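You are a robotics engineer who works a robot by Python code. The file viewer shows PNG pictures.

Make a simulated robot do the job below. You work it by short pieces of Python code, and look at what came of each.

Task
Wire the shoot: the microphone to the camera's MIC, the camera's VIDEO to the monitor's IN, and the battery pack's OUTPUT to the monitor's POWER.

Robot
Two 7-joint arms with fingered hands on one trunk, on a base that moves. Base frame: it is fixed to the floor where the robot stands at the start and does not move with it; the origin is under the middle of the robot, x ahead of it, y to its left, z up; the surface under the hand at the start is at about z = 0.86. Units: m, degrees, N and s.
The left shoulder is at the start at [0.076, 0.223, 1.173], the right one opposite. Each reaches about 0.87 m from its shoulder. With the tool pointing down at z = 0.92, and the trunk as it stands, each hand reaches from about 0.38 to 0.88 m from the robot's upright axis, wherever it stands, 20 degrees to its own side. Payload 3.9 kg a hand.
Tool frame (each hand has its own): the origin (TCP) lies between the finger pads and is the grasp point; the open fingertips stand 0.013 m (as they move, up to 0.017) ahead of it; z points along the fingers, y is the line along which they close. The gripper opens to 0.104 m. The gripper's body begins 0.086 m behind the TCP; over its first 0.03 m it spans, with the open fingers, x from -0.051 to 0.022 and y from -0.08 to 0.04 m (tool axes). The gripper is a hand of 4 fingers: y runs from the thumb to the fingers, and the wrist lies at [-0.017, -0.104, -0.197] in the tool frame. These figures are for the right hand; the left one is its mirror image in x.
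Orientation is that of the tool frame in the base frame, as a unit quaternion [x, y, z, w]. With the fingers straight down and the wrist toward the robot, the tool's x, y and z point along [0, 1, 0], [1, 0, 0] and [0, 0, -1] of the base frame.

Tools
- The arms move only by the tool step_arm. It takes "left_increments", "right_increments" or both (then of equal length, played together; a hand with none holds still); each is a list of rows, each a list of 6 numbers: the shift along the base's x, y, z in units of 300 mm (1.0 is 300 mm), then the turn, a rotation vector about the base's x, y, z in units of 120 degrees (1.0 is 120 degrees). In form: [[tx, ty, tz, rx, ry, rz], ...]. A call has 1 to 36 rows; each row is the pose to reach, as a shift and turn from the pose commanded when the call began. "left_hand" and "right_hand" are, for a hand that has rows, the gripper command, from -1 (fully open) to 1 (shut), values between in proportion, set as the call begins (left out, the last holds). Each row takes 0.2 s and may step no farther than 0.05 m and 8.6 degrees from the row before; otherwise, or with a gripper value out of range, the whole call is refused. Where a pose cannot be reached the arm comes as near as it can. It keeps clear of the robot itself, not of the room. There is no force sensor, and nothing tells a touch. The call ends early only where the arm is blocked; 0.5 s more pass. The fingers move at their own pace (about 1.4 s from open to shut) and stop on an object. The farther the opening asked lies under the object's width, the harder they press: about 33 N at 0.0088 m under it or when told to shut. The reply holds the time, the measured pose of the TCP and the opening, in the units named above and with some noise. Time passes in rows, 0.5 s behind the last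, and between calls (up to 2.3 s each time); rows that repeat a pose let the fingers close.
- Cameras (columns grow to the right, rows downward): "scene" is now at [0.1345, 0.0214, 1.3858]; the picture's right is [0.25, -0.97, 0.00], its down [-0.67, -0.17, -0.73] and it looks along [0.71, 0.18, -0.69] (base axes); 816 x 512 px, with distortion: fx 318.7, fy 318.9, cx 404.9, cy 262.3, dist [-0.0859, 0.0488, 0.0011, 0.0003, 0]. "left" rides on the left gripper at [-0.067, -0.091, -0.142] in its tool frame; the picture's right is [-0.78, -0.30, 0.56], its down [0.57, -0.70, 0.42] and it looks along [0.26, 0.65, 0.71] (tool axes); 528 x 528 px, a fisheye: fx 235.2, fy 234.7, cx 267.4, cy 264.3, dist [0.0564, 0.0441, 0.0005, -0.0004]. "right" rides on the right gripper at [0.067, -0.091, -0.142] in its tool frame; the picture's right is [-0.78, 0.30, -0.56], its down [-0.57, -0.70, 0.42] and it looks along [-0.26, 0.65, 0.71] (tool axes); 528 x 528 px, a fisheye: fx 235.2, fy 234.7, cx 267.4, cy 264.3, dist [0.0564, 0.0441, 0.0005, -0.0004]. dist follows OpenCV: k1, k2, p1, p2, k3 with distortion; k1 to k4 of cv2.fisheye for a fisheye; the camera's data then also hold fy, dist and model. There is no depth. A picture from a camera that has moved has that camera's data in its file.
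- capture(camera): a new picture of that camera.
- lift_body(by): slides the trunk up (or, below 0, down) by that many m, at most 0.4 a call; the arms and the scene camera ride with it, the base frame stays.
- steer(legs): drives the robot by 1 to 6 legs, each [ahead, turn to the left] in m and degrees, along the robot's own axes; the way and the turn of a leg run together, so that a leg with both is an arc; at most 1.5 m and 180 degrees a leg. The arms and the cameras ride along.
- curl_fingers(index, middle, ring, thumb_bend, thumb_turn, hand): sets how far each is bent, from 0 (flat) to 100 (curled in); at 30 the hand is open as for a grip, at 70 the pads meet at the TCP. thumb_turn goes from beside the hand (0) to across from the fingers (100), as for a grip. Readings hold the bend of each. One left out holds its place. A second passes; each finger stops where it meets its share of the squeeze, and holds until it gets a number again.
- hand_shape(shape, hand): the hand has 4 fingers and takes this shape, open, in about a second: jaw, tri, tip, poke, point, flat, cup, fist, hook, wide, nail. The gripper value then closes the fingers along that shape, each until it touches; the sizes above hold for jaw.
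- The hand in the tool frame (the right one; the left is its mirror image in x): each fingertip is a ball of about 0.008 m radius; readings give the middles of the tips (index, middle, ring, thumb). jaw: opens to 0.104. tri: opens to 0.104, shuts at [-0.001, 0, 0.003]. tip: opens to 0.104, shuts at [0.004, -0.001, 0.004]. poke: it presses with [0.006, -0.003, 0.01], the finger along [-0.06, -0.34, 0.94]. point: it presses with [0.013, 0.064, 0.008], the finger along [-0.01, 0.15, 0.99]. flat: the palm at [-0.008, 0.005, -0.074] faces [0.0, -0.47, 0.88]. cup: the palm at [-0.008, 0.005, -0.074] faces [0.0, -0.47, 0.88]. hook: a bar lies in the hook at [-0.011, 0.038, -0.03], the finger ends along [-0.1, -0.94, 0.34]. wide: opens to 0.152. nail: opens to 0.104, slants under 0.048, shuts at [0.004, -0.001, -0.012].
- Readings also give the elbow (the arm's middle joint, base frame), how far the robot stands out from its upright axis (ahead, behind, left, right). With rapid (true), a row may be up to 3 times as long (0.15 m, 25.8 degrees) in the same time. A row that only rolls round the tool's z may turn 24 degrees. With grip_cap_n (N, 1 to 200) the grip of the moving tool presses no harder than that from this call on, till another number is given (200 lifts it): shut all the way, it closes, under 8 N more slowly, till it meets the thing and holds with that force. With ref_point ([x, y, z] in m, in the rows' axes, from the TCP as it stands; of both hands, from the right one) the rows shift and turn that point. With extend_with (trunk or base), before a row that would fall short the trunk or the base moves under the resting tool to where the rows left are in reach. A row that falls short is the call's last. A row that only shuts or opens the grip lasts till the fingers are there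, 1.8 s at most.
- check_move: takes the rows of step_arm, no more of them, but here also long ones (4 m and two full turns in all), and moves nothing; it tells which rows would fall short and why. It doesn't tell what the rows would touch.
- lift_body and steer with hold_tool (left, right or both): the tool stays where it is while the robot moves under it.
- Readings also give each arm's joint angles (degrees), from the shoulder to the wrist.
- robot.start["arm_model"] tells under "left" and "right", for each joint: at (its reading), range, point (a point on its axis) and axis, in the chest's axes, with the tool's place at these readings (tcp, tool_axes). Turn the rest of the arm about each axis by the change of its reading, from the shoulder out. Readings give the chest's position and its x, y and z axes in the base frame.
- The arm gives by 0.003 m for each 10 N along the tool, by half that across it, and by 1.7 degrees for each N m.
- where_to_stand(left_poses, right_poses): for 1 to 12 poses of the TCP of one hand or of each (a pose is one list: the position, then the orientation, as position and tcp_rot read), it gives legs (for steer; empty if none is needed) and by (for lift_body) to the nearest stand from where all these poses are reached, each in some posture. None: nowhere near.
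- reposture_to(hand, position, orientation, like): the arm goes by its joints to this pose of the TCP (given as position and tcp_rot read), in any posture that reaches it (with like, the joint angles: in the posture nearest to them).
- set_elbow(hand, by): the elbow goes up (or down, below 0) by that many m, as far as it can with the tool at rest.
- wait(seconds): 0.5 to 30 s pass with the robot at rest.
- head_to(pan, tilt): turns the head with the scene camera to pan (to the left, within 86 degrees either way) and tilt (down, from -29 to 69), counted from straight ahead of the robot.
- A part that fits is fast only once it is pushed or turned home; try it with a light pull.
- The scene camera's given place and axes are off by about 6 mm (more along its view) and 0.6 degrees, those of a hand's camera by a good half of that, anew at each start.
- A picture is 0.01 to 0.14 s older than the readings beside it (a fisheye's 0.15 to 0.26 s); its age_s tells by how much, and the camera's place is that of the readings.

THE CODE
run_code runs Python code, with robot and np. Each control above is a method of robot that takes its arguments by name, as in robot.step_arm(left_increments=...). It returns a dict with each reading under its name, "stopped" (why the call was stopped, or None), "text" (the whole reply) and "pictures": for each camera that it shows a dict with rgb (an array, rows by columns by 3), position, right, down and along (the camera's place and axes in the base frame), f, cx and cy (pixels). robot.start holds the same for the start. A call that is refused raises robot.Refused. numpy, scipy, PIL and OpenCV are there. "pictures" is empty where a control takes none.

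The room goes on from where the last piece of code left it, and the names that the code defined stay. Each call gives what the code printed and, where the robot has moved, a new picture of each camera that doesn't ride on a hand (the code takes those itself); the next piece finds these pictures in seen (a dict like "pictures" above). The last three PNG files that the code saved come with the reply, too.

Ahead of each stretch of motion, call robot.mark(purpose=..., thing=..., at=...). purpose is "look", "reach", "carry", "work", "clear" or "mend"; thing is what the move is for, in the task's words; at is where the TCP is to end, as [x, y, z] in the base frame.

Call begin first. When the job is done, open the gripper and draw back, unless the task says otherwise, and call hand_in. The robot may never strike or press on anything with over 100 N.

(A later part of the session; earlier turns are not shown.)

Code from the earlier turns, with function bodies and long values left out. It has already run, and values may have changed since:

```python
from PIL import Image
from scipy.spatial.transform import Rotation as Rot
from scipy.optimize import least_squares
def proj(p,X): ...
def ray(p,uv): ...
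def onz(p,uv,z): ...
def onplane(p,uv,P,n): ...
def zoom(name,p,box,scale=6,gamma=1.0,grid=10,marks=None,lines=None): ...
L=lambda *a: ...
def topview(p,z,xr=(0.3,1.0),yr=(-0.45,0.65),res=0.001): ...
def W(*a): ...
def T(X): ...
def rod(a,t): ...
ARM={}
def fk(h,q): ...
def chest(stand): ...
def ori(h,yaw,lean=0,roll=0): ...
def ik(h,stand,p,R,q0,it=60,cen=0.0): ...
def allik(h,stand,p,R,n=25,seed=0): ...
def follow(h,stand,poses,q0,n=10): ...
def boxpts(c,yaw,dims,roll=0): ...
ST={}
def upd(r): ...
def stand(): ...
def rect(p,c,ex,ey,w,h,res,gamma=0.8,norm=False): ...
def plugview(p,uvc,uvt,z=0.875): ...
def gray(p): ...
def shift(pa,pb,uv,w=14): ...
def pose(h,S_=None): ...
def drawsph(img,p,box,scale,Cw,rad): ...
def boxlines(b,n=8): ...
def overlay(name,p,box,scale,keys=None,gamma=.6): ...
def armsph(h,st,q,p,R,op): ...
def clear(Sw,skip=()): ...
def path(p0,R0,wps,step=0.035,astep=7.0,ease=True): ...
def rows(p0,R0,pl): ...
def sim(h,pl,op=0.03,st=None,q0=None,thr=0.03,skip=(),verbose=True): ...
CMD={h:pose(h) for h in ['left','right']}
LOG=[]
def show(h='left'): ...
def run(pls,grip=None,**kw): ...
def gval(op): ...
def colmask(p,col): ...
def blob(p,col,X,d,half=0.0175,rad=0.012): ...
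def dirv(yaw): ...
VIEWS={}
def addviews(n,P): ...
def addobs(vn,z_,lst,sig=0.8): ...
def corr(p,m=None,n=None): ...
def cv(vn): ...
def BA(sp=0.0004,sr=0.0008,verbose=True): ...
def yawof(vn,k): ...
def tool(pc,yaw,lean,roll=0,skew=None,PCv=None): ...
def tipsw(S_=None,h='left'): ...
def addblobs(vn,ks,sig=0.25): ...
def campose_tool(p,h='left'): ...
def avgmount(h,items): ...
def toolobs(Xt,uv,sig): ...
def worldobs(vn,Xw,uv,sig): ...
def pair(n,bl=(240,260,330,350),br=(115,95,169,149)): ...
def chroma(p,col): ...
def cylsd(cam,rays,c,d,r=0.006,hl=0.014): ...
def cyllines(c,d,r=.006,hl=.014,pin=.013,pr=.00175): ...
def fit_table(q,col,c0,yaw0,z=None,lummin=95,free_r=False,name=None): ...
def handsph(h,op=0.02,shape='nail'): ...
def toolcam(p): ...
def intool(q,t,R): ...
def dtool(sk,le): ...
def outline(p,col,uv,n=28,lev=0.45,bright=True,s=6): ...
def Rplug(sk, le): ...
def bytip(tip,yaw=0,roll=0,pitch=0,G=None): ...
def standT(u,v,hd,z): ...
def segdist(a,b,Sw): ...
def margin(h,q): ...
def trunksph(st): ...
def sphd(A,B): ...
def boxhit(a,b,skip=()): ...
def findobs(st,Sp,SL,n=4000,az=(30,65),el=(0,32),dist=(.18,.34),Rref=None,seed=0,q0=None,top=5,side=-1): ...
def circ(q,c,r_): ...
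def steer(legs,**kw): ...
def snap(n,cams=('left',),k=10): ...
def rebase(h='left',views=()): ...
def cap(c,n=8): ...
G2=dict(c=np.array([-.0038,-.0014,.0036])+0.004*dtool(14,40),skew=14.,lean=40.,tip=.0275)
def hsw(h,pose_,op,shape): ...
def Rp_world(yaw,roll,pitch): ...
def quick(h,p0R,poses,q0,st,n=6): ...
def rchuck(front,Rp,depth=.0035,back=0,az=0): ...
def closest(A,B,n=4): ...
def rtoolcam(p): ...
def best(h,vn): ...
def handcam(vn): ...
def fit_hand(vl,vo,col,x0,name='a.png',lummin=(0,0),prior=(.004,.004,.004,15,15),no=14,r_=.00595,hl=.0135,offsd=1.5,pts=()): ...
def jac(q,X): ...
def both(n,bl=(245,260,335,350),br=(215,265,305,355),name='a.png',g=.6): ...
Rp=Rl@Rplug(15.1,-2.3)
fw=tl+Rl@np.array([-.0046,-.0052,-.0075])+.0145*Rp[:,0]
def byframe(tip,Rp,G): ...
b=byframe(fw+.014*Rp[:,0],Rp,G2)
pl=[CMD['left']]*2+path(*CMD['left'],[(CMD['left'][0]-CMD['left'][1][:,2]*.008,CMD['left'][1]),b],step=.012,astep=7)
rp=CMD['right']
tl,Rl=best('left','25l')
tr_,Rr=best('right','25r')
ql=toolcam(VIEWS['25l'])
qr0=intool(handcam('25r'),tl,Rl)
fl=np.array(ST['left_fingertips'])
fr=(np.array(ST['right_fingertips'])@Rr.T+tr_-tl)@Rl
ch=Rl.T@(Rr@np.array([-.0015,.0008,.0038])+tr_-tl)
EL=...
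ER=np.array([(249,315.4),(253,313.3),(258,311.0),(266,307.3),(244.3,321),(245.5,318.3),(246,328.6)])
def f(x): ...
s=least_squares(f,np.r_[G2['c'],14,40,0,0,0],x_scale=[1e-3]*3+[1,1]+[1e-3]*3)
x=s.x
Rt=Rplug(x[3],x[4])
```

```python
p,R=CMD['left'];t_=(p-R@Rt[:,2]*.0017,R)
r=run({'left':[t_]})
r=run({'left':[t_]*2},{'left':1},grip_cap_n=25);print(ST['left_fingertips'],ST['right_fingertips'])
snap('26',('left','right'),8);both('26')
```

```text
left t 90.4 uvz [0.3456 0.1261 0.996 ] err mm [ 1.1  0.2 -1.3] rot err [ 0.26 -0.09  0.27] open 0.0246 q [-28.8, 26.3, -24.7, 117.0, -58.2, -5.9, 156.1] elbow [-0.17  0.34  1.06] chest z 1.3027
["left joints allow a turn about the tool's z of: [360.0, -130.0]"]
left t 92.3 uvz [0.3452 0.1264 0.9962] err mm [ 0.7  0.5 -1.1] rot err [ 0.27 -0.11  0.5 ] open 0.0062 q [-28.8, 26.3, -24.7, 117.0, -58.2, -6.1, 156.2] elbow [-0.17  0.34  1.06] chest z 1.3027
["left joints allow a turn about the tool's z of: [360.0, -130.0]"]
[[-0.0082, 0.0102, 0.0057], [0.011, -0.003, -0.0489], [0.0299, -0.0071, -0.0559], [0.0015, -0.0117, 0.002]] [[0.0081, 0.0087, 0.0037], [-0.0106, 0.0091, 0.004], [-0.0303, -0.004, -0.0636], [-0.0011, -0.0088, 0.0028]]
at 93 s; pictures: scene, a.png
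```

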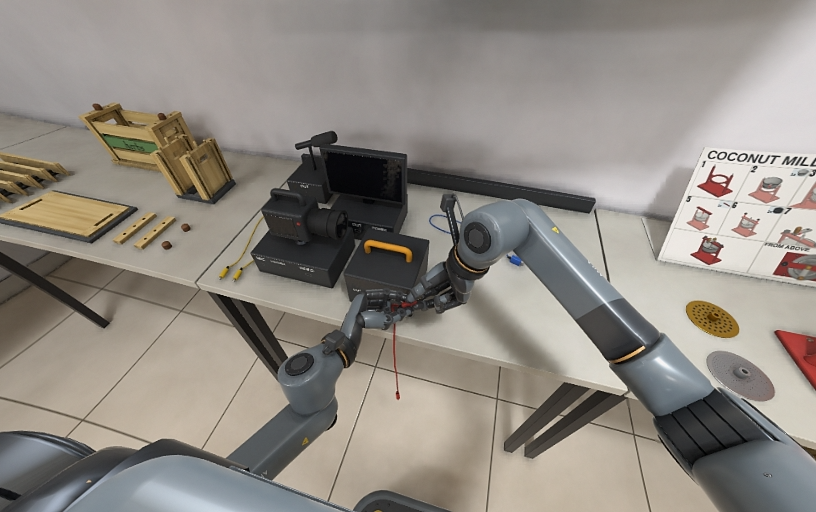

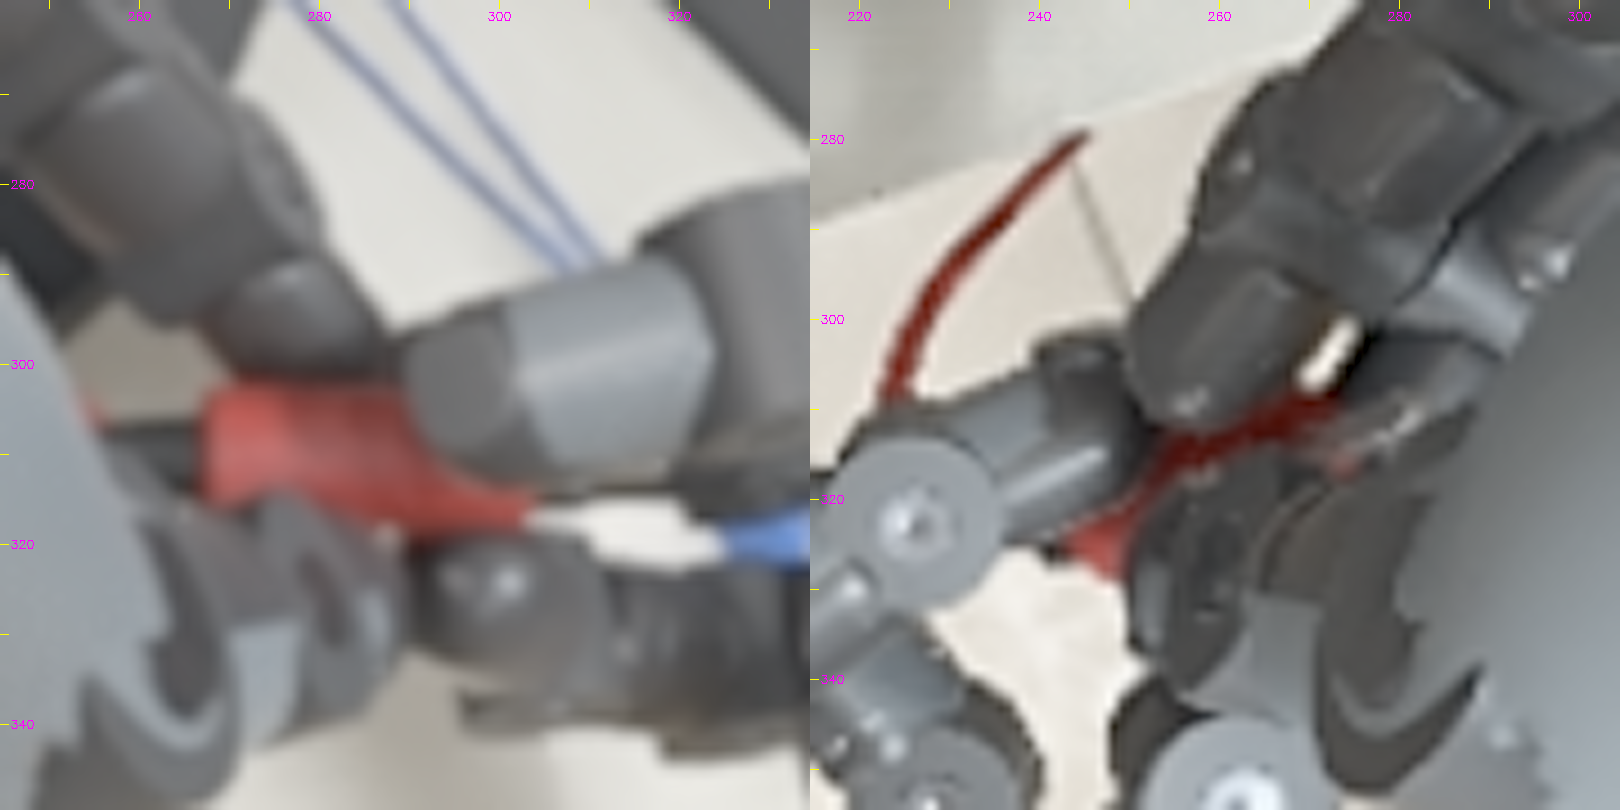

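```python
p,R=CMD['right'];pl=[CMD['right']]*2+path(p,R,[(p-R[:,2]*.05,R)],step=.018)
r=run({'right':pl},{'right':gval(.03)});print(ST['left_fingertips'],ST['left_opening'])
snap('27',('left','right','scene'),12);both('27',br=(190,280,280,370))
```

```text
right t 95.8 uvz [0.371  0.0736 1.0433] err mm [ 0.6 -0.9  0.4] rot err [-0.18 -0.19 -0.04] open 0.0306 q [44.1, 27.9, -35.8, 91.9, -117.2, 94.2, -71.8] elbow [ 0.19 -0.3   1.14] chest z 1.3027
["right joints allow a turn about the tool's z of: [340.0, -80.0]"]
[[-0.0065, -0.0091, -0.0033], [0.0109, -0.0026, -0.0565], [0.03, -0.0032, -0.0644], [0.0124, 0.0027, -0.0031]] 0.0018
at 98 s; pictures: scene, a.png
```

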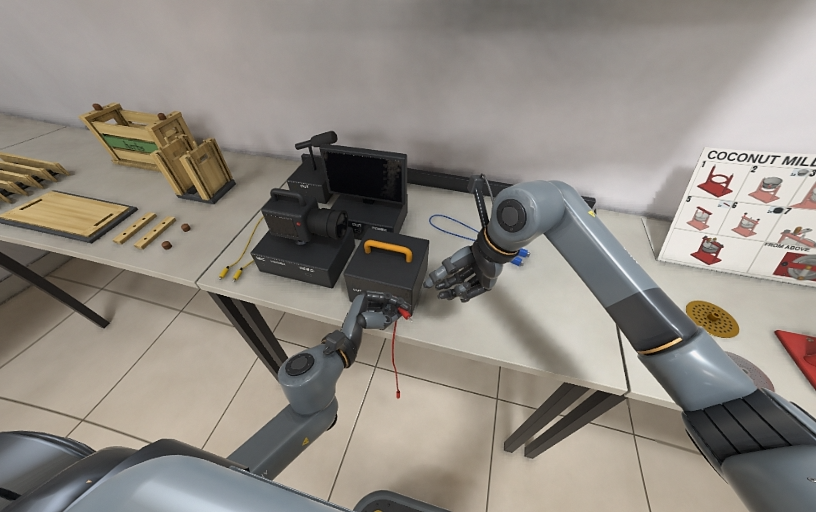

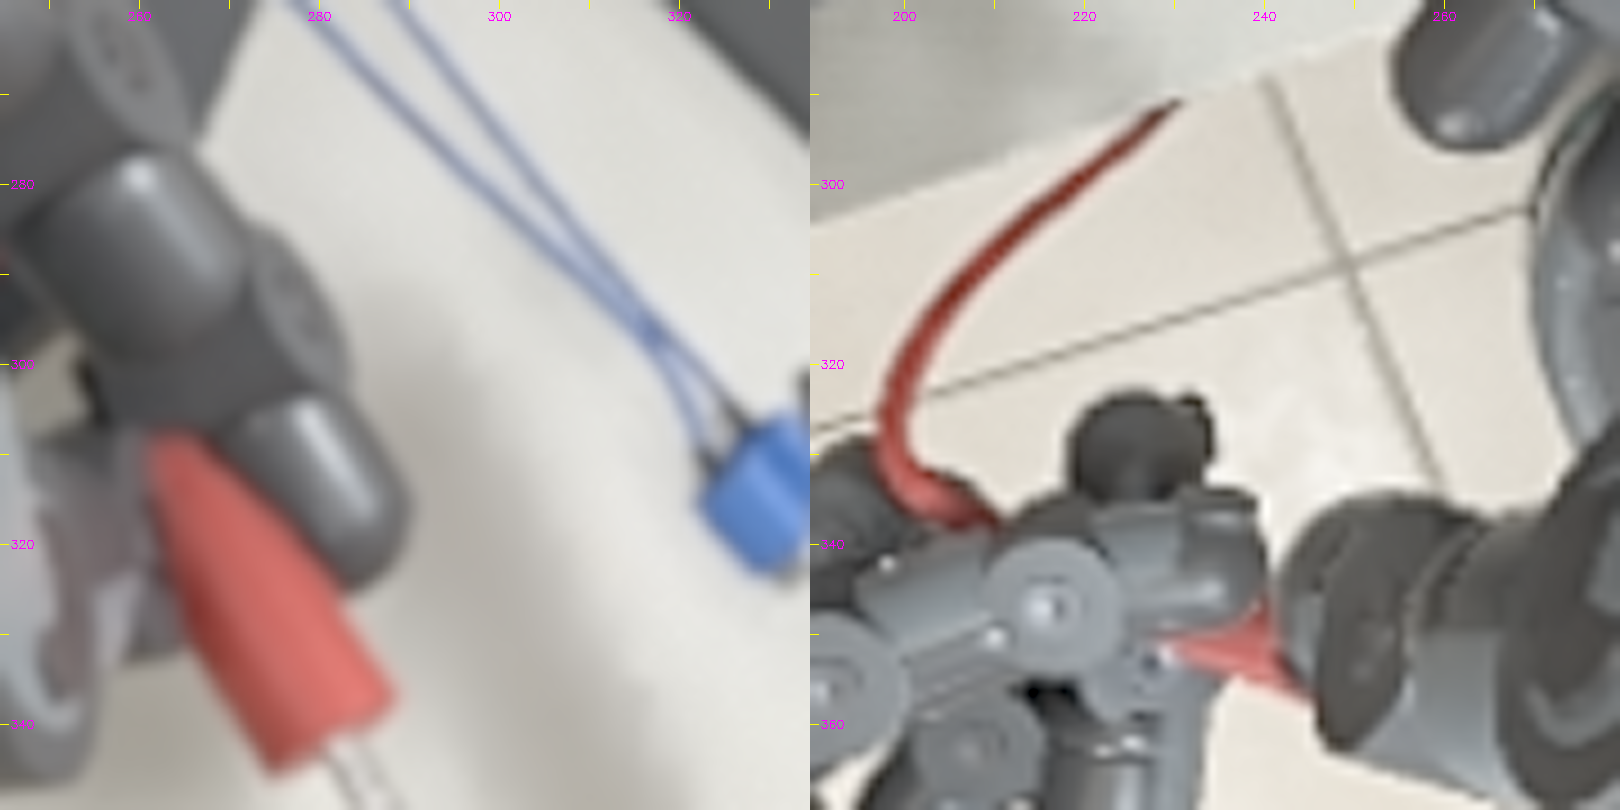

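```python
snap('28',('left','right','scene'),8);print(ST['left_fingertips'])
x=fit_hand('28l',['28s'],'red',[0.0,-.008,-.002,80,10],lummin=(100,60),no=12,offsd=3,prior=(.004,.004,.004,15,20))
zoom('b.png',VIEWS['28l'],(225,270,325,370),8,.6)
zoom('c.png',VIEWS['28s'],(360,280,430,340),12,.6)
```

```text
[[-0.0065, -0.0091, -0.0033], [0.0109, -0.0026, -0.0565], [0.03, -0.0032, -0.0644], [0.0124, 0.0027, -0.0031]]
c [ 0.002  -0.0149 -0.0061] skew 83.5 lean 11.8 off [-1.3  2.2]
at 100 s; pictures: a.png, b.png, c.png
```

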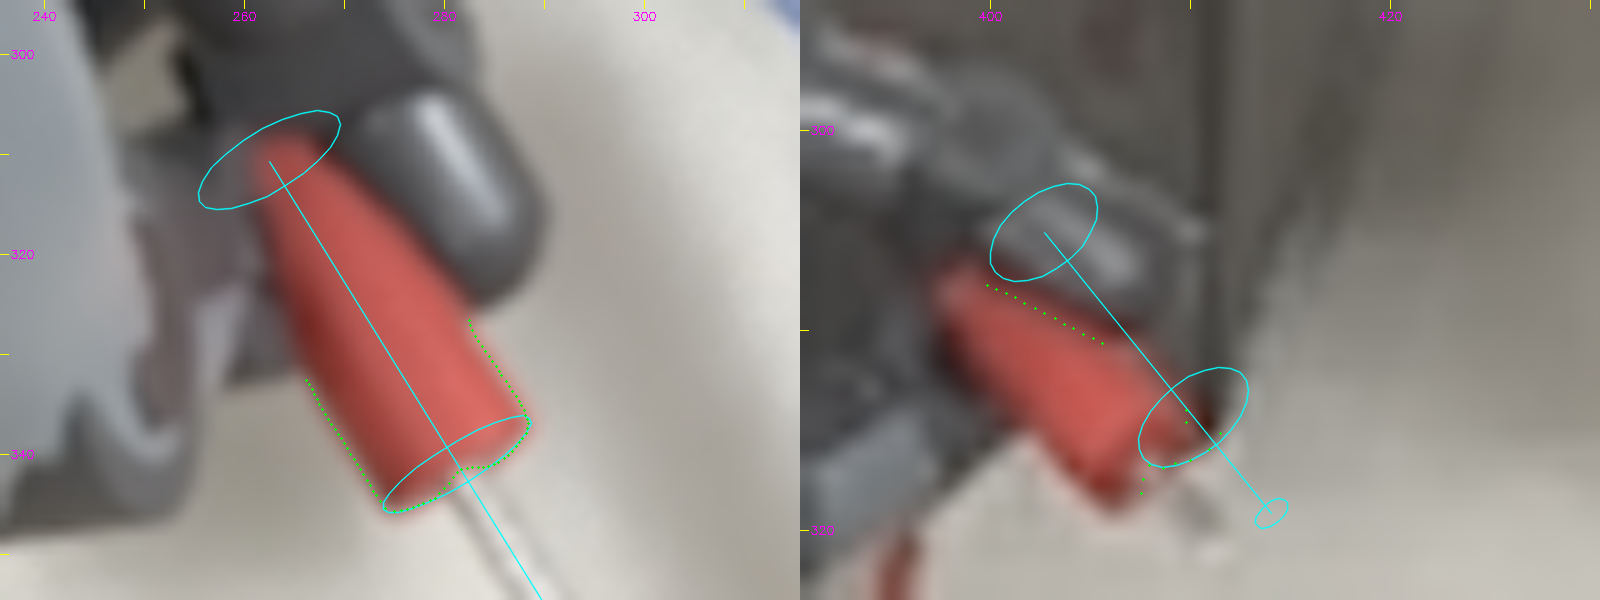

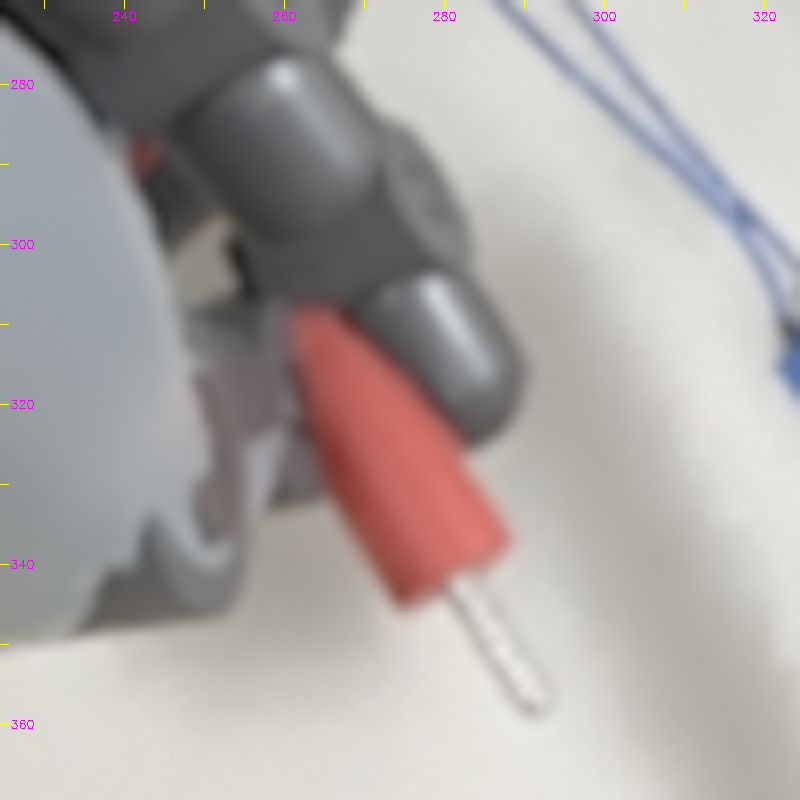

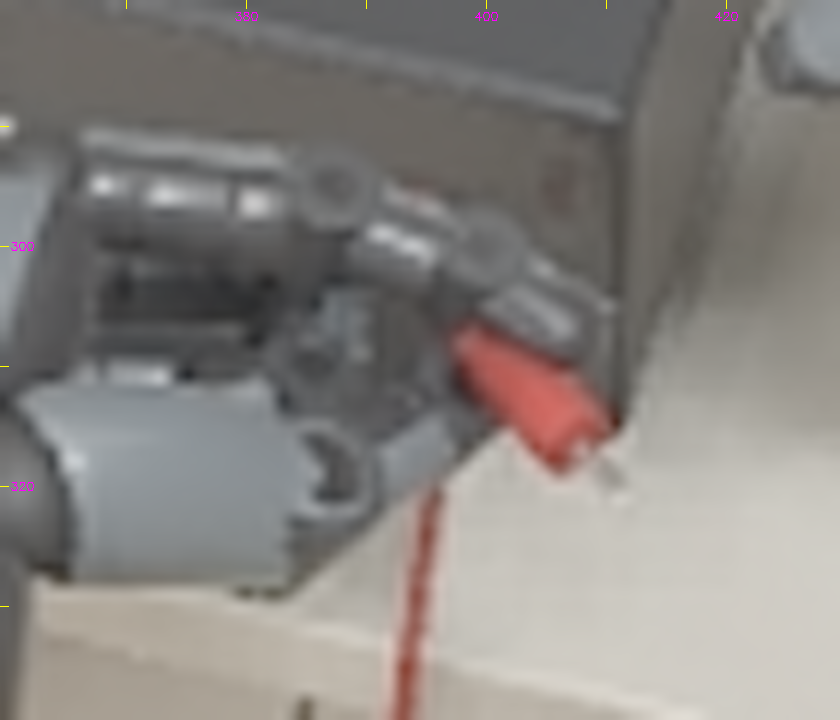

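```python
snap('29',('left','right','scene'),8)
for c in 'lrs': Image.fromarray(VIEWS['29'+c]['rgb']).resize((VIEWS['29'+c]['rgb'].shape[1]*2,VIEWS['29'+c]['rgb'].shape[0]*2),Image.BICUBIC).save('v%s.png'%c)
```

```text
at 100 s; pictures: vl.png, vr.png, vs.png
```

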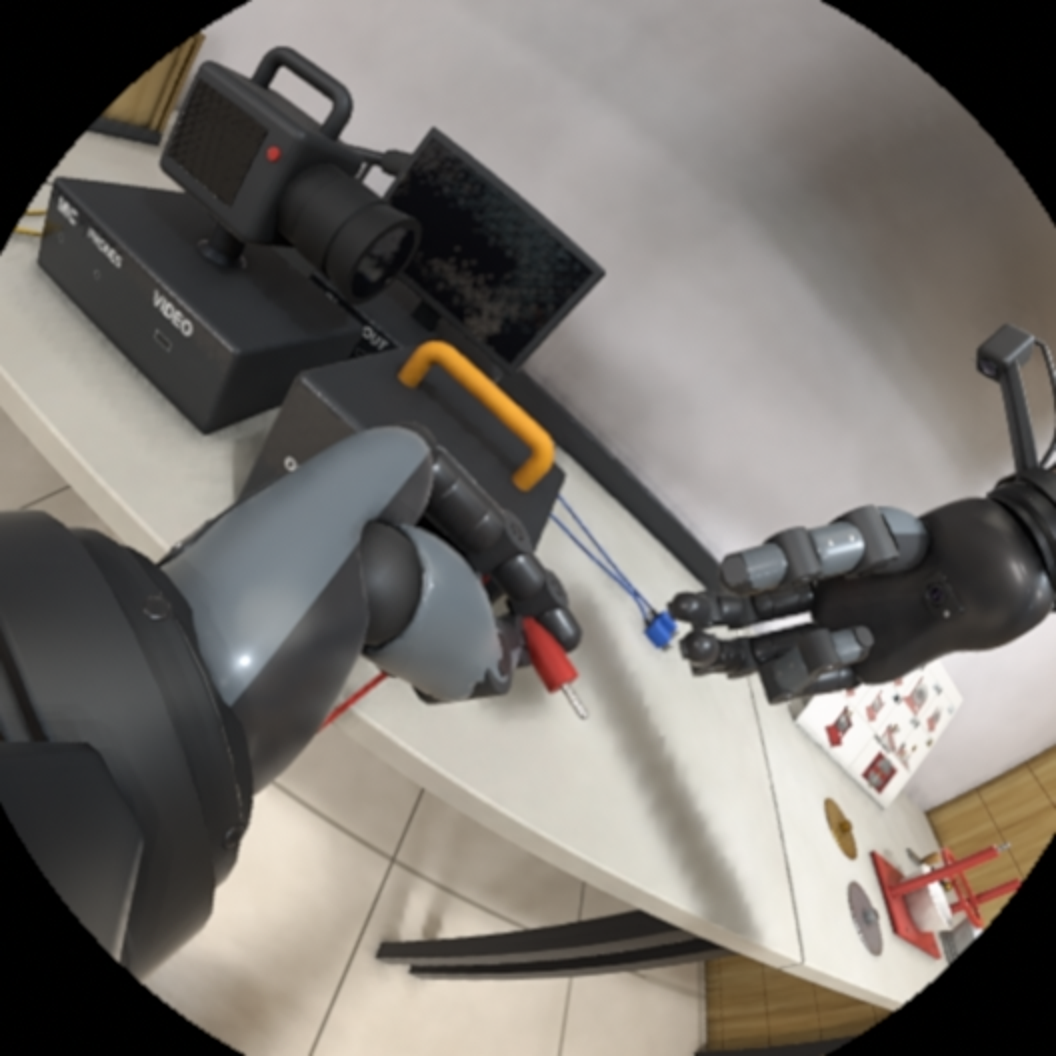

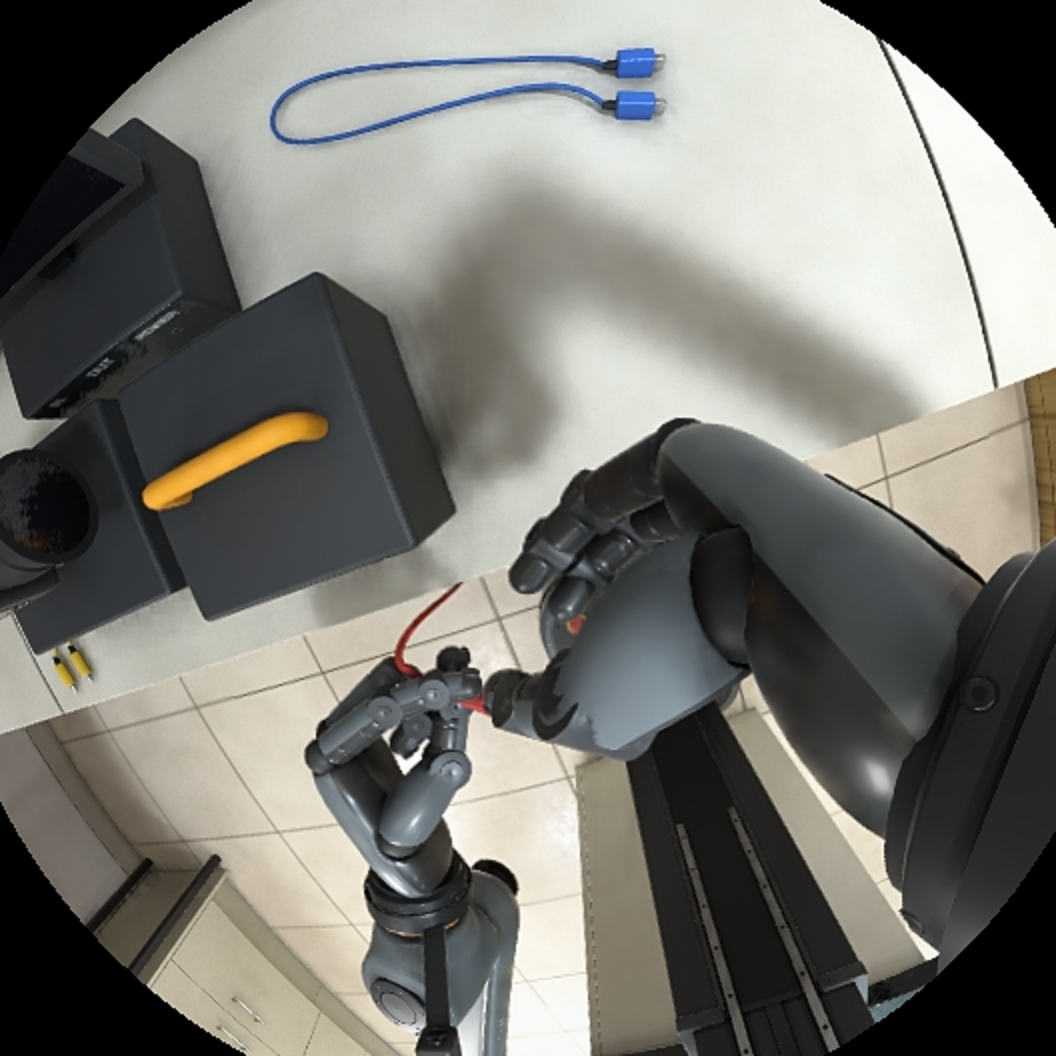

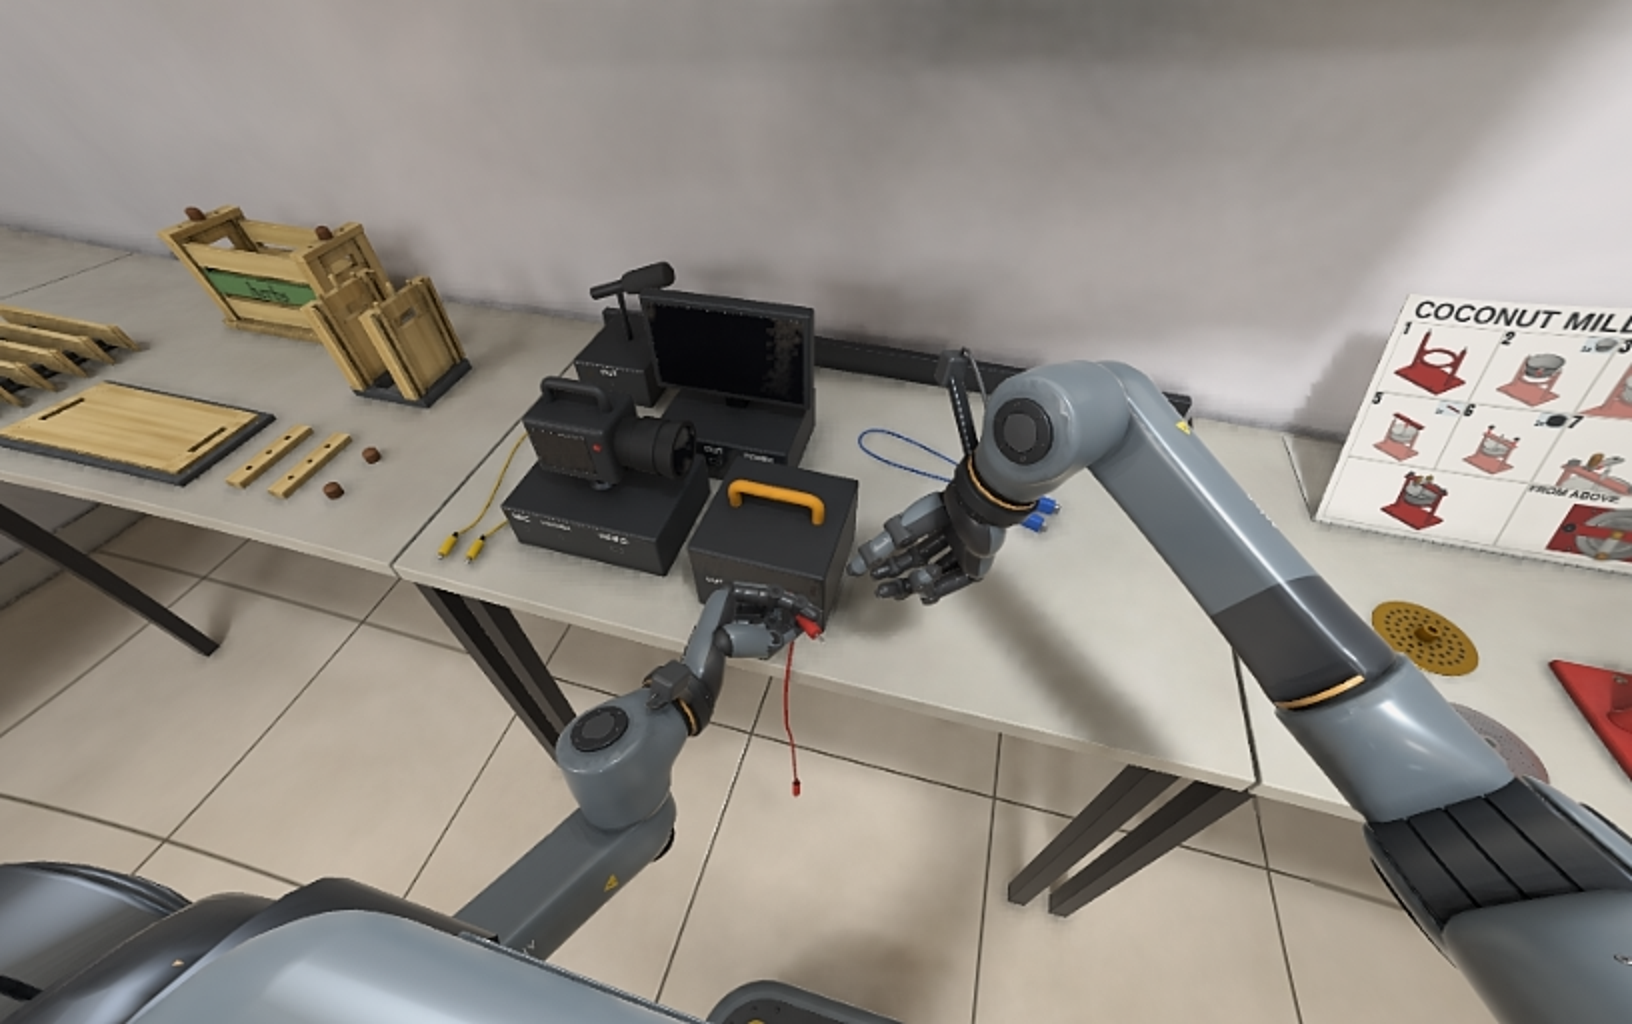

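```python
A=zoom(None,VIEWS['29l'],(225,255,315,370),7,.6);B=zoom(None,VIEWS['29r'],(170,285,270,400),7,.6)
Image.fromarray(np.hstack([A,B])).save('a.png')
zoom('b.png',VIEWS['29s'],(350,240,510,410),6,.7)
zoom('c.png',VIEWS['29l'],(320,230,528,370),6,.55)
for h in ARM: print(h,ARM[h]['rng'].tolist())
for l in LOG[-12:]: print(l['time_s'],l['left_shape'],l['left_opening'],l['left_bend'],l['left_fingertips'][0],l['left_fingertips'][3],'|',l['right_opening'],l['right_fingertips'])
```

```text
left [[-66.0, 170.0], [-23.0, 147.0], [-147.0, 147.0], [2.0, 144.0], [-164.0, 164.0], [-115.0, 115.0], [-172.0, 172.0]]
right [[-66.0, 170.0], [-23.0, 147.0], [-147.0, 147.0], [2.0, 144.0], [-164.0, 164.0], [-115.0, 115.0], [-172.0, 172.0]]
32.2 nail 0.0042 [75.0, 100.0, 100.0, 50.0, 100.0] [-0.008, 0.0069, -0.0104] [0.0011, -0.0141, -0.0134] | 0.1036 [[0.0125, 0.059, 0.0022], [-0.0114, 0.0599, 0.0041], [-0.0354, 0.0605, -0.0003], [0.0, -0.0598, 0.0004]]
34.6 nail 0.0037 [75.0, 100.0, 100.0, 50.0, 100.0] [-0.008, 0.0069, -0.0104] [-0.0003, -0.0136, -0.0137] | 0.1036 [[0.0125, 0.059, 0.0022], [-0.0114, 0.0599, 0.0041], [-0.0354, 0.0605, -0.0003], [0.0, -0.0598, 0.0004]]
40.1 nail 0.0037 [75.0, 100.0, 100.0, 50.0, 100.0] [-0.008, 0.0069, -0.0104] [-0.0003, -0.0136, -0.0137] | 0.1036 [[0.0125, 0.059, 0.0022], [-0.0114, 0.0599, 0.0041], [-0.0354, 0.0605, -0.0003], [0.0, -0.0598, 0.0004]]
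46.0 nail 0.0038 [75.0, 100.0, 100.0, 50.0, 100.0] [-0.008, 0.0069, -0.0104] [-0.0003, -0.0136, -0.0137] | 0.1036 [[0.0125, 0.059, 0.0022], [-0.0114, 0.0599, 0.0041], [-0.0354, 0.0605, -0.0003], [0.0, -0.0598, 0.0004]]
67.2 nail 0.0044 [75.0, 100.0, 100.0, 50.0, 100.0] [-0.0083, 0.0062, -0.0122] [-0.0002, -0.0139, -0.0131] | 0.0248 [[0.0092, 0.022, 0.0039], [-0.011, 0.0207, 0.0041], [-0.0296, -0.0072, -0.0539], [-0.0001, -0.0217, 0.0025]]
74.5 nail 0.0045 [75.0, 100.0, 100.0, 50.0, 100.0] [-0.0077, 0.007, -0.0116] [-0.0002, -0.0139, -0.0131] | 0.0248 [[0.0092, 0.022, 0.0039], [-0.011, 0.0207, 0.0041], [-0.0296, -0.0072, -0.0539], [-0.0001, -0.0217, 0.0025]]
79.0 nail 0.0045 [75.0, 100.0, 100.0, 50.0, 100.0] [-0.0072, 0.0076, -0.0118] [-0.0002, -0.0139, -0.0131] | 0.0023 [[0.0079, 0.0094, 0.005], [-0.0105, 0.0093, 0.0053], [-0.0296, -0.0072, -0.0539], [-0.0001, -0.0122, 0.0025]]
85.9 nail 0.0243 [71.0, 93.0, 95.0, 50.0, 100.0] [-0.0095, 0.0196, -0.0107] [-0.001, -0.021, -0.0132] | 0.0034 [[0.0075, 0.0089, 0.0041], [-0.0106, 0.0091, 0.004], [-0.03, -0.0052, -0.064], [-0.0004, -0.0105, 0.0036]]
89.8 tip 0.0233 [62.0, 93.0, 95.0, 62.0, 100.0] [-0.0082, 0.0173, 0.004] [0.0002, -0.0213, 0.0032] | 0.0022 [[0.0075, 0.0089, 0.0041], [-0.0106, 0.0091, 0.004], [-0.0303, -0.004, -0.0636], [-0.0004, -0.0105, 0.0036]]
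90.4 tip 0.0246 [62.0, 93.0, 95.0, 61.0, 100.0] [-0.0081, 0.0189, 0.0037] [0.0002, -0.0213, 0.0032] | 0.0022 [[0.0075, 0.0089, 0.0041], [-0.0106, 0.0091, 0.004], [-0.0303, -0.004, -0.0636], [-0.0004, -0.0105, 0.0036]]
92.3 tip 0.0062 [67.0, 94.0, 96.0, 66.0, 100.0] [-0.0082, 0.0102, 0.0057] [0.0015, -0.0117, 0.002] | 0.0024 [[0.0081, 0.0087, 0.0037], [-0.0106, 0.0091, 0.004], [-0.0303, -0.004, -0.0636], [-0.0011, -0.0088, 0.0028]]
95.8 tip 0.0018 [76.0, 100.0, 100.0, 74.0, 100.0] [-0.0065, -0.0091, -0.0033] [0.0124, 0.0027, -0.0031] | 0.0306 [[0.0096, 0.0236, 0.0042], [-0.0109, 0.0226, 0.0044], [-0.03, -0.0068, -0.0534], [-0.0006, -0.0239, 0.0034]]
at 100 s; pictures: a.png, b.png, c.png
```

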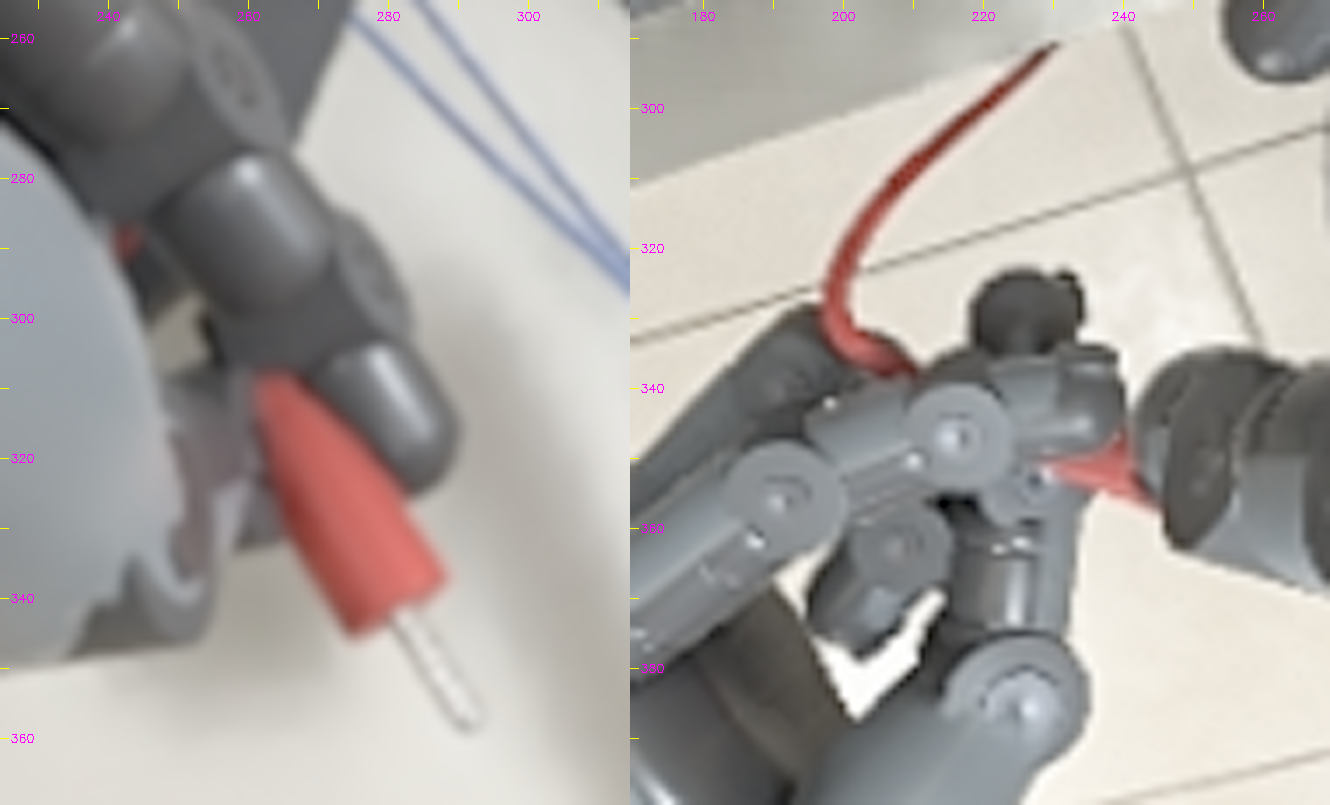

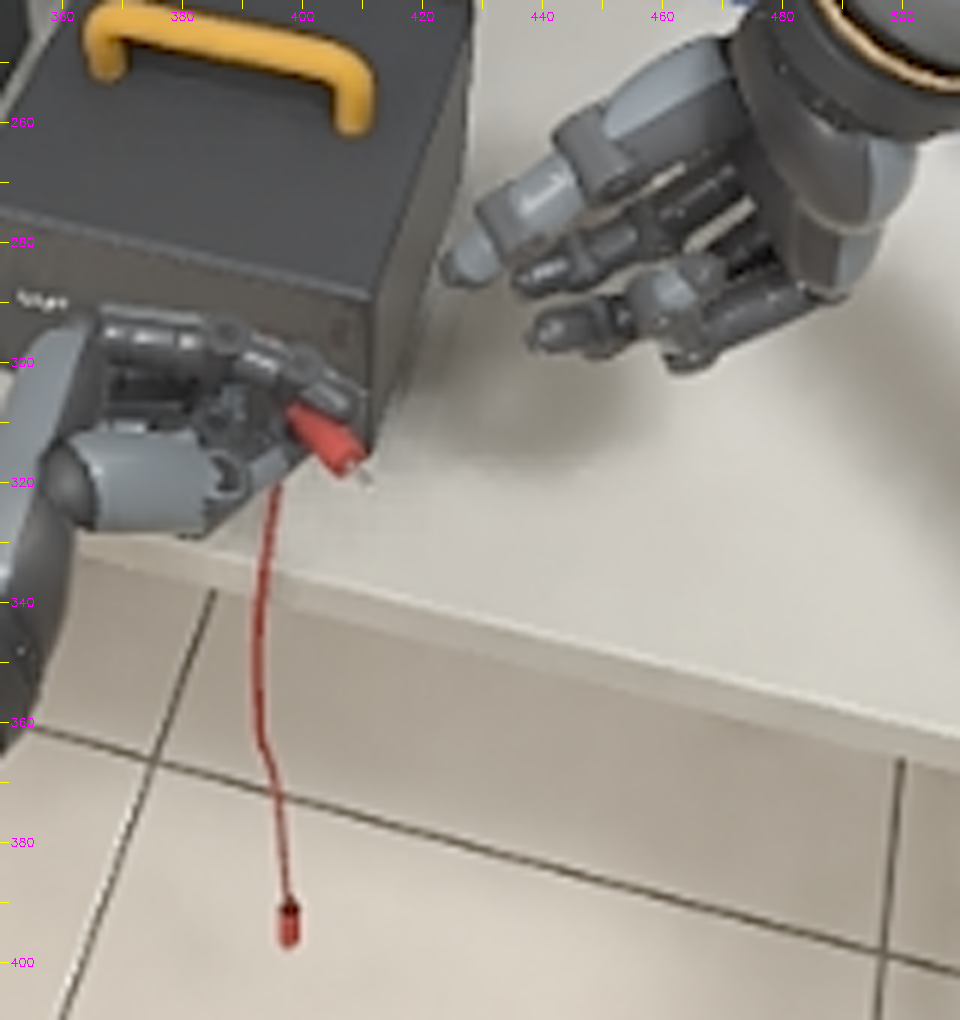

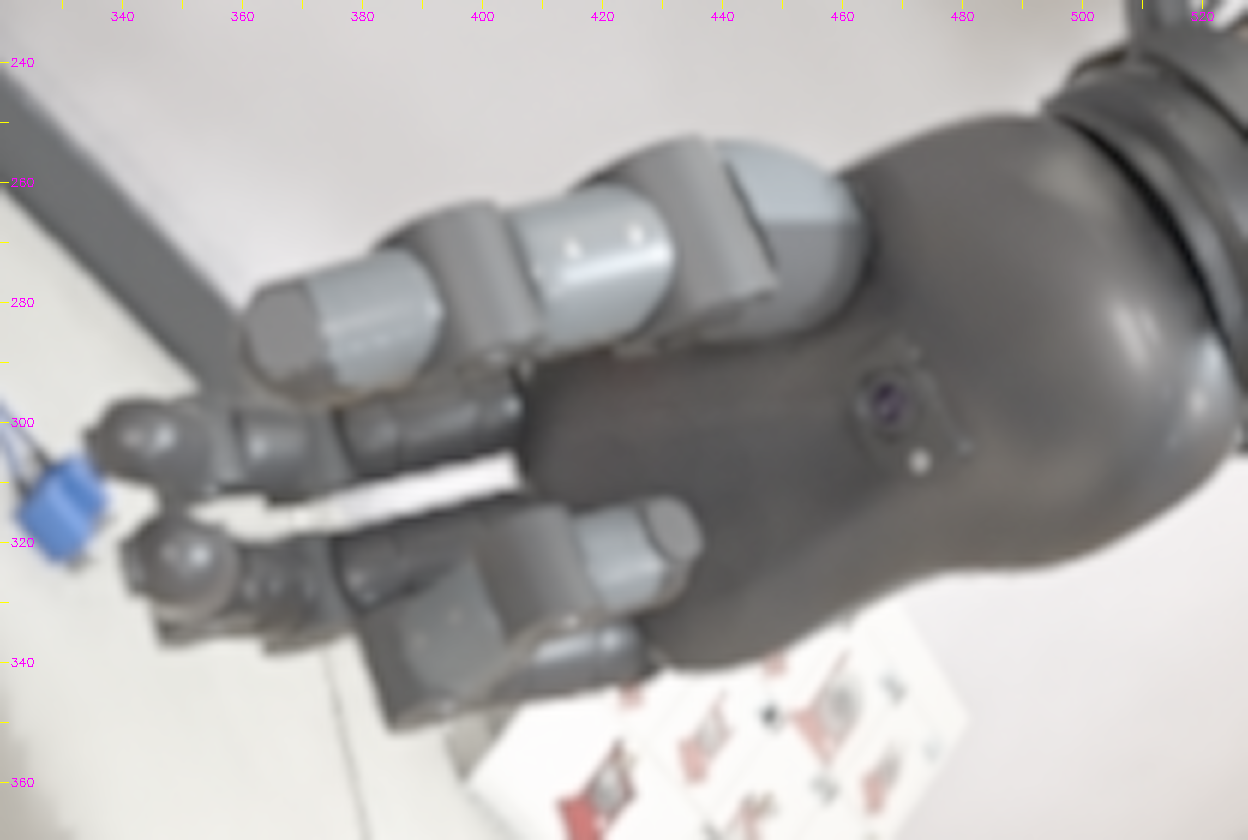

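```python
tR,RR=best('right','29r')
ql=intool(handcam('29l'),tR,RR);qs=intool(corr(VIEWS['29s']),tR,RR)
print('tips in l',proj(ql,ST['right_fingertips']).round(1));print('tips in s',proj(qs,ST['right_fingertips']).round(1))
for uv in [(386,350),(378,332),(398,320),(392,335),(408,322),(430,318)]:
    print(uv,[onplane(ql,uv,[x,0,0],[1,0,0])[0].round(4) for x in(-.026,-.034)])
print(ql['position'],qs['position'])
s=corr(VIEWS['29s'])
for z in(.44,.46,.48,.5): print(z,T(onz(s,(397.9,394),z)[0]).round(3))
print('edge',T(onz(s,(393.5,335),.861)[0]).round(3), T(onz(handcam('29r'),(230,291),.861)[0]).round(3))
def Gtri(h,lean,skew=0,ahead=.0045,y0=-.002):
    sg=1 if h=='right' else -1;L_=np.radians(lean)
    d=np.array([sg*np.cos(L_),0,np.sin(L_)]);up=np.array([sg*np.sin(L_),0,-np.cos(L_)])
    Rz=Rot.from_euler('z',-sg*skew,degrees=True).as_matrix();d=Rz@d;up=Rz@up
    return dict(c=np.array([-sg*.0015,y0,.004])+ahead*d,Rp=np.stack([d,np.cross(up,d),up],1),tip=.0275)
def atc(c,Rp,G): R=Rp@G['Rp'].T;return np.array(c)-R@G['c'],R
def attip(t,Rp,G): return atc(np.array(t)-G['tip']*Rp[:,0],Rp,G)
G=Gtri('right',33)
q0=np.array(ST['right_joint angles']);st=stand();pR=CMD['right']
for zB in(.80,.90):
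  for yaw in range(-180,180,30):
    P=atc(W(.27,.12,zB),Rp_world(yaw,0,-90),G)
    q,e,m=quick('right',pR,[P],q0,st,12)
    print(zB,yaw,'rot %.0f'%np.degrees(Rot.from_matrix(P[1]@pR[1].T).magnitude()),np.round(q),round(e,3),round(m),'wrist',T(P[0]+P[1]@[-.017,-.104,-.197]).round(2))
```

```text
tips in l [[341.2 300.8]
 [347.  320.6]
 [424.  320.5]
 [368.3 284.2]]
tips in s [[438.8 285. ]
 [441.9 294.3]
 [466.2 285. ]
 [428.8 282.9]]
(386, 350) [array([-0.026 ,  0.1146, -0.0921]), array([-0.034,  0.071, -0.061])]
(378, 332) [array([-0.026 ,  0.02  , -0.0221]), array([-0.034 , -0.0087, -0.0021])]
(398, 320) [array([-0.026 , -0.0065, -0.0262]), array([-0.034 , -0.031 , -0.0055])]
(392, 335) [array([-0.026 ,  0.039 , -0.0508]), array([-0.034 ,  0.0074, -0.0262])]
(408, 322) [array([-0.026 ,  0.0031, -0.0444]), array([-0.034 , -0.0229, -0.0209])]
(430, 318) [array([-0.026 ,  0.0018, -0.0707]), array([-0.034 , -0.0239, -0.043 ])]
[-0.07636398 -0.16031032  0.10384177] [-0.24565425 -0.49897064 -0.18487828]
0.44 [0.36  0.156 0.44 ]
0.46 [0.354 0.154 0.46 ]
0.48 [0.347 0.152 0.48 ]
0.5 [0.341 0.149 0.5  ]
edge [0.347 0.155 0.861] [0.351 0.149 0.861]
0.8 -180 rot 177 [ 102.  -22. -134.   94. -163.   70.  -97.] 0.042 1 wrist [0.11 0.02 0.93]
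0.8 -150 rot 160 [ -22.   -8.  -20.   85. -120.   51.   13.] 0.0 15 wrist [ 0.18 -0.05  0.93]
0.8 -120 rot 138 [  -2.   -2.  -17.   72. -116.   77.    6.] 0.0 20 wrist [ 0.28 -0.07  0.93]
0.8 -90 rot 117 [  23.    3.  -28.   47. -105.   92.   -7.] 0.0 18 wrist [ 0.37 -0.04  0.93]
0.8 -60 rot 99 [  57.   -8. -146.    6.    5.  101.  -38.] 0.013 1 wrist [0.44 0.03 0.93]
0.8 -30 rot 85 [  66.  -11. -146.   13.  -12.  107.  -50.] 0.062 1 wrist [0.46 0.13 0.93]
0.8 0 rot 80 [  61.  -22.  -27.    3. -163.  110.  -72.] 0.094 1 wrist [0.43 0.22 0.93]
0.8 30 rot 83 [  57.  -22.  -51.   17. -163.  114.  -92.] 0.093 1 wrist [0.36 0.29 0.93]
0.8 60 rot 95 [  56.  -22.  -75.   31. -163.  114. -105.] 0.072 1 wrist [0.26 0.31 0.93]
0.8 90 rot 112 [  58.  -22.  -94.   42. -163.  107. -115.] 0.037 1 wrist [0.17 0.28 0.93]
0.8 120 rot 132 [  65.  -22. -113.   54. -159.   97. -117.] 0.0 1 wrist [0.1  0.21 0.93]
0.8 150 rot 154 [  84.  -21. -129.   78. -155.   84. -105.] 0.0 2 wrist [0.08 0.11 0.93]
0.9 -180 rot 177 [ 124.  -22. -128.  110. -163.   75.  -83.] 0.001 1 wrist [0.11 0.02 1.03]
0.9 -150 rot 160 [ -25.   -5.  -24.  105. -130.   58.   32.] 0.0 18 wrist [ 0.18 -0.05  1.03]
0.9 -120 rot 138 [  -4.   -1.  -18.   92. -118.   84.   22.] 0.0 19 wrist [ 0.28 -0.07  1.03]
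0.9 -90 rot 117 [ 22.   9. -32.  69. -97.  96.  10.] 0.0 16 wrist [ 0.37 -0.04  1.03]
0.9 -60 rot 99 [ 51.   8. -63.  39. -73. 105. -14.] 0.0 10 wrist [0.44 0.03 1.03]
0.9 -30 rot 85 [  76.  -11. -146.   16.   -7.  114.  -49.] 0.02 1 wrist [0.46 0.13 1.03]
0.9 0 rot 80 [  85.  -17. -146.   21.  -25.  114.  -68.] 0.053 1 wrist [0.43 0.22 1.03]
0.9 30 rot 83 [  87.  -22. -131.   23.  -60.  114.  -86.] 0.059 1 wrist [0.36 0.29 1.03]
0.9 60 rot 95 [  84.  -22. -106.   33. -108.  114.  -99.] 0.045 1 wrist [0.26 0.31 1.03]
0.9 90 rot 112 [  76.  -22.  -97.   48. -142.  114. -113.] 0.009 1 wrist [0.17 0.28 1.03]
0.9 120 rot 132 [  90.  -18. -110.   73. -136.  101. -110.] 0.0 5 wrist [0.1  0.21 1.03]
0.9 150 rot 154 [ 102.  -13. -117.   96. -147.   88. -105.] 0.0 10 wrist [0.08 0.11 1.03]
at 100 s; pictures: none, as the robot has not moved
```

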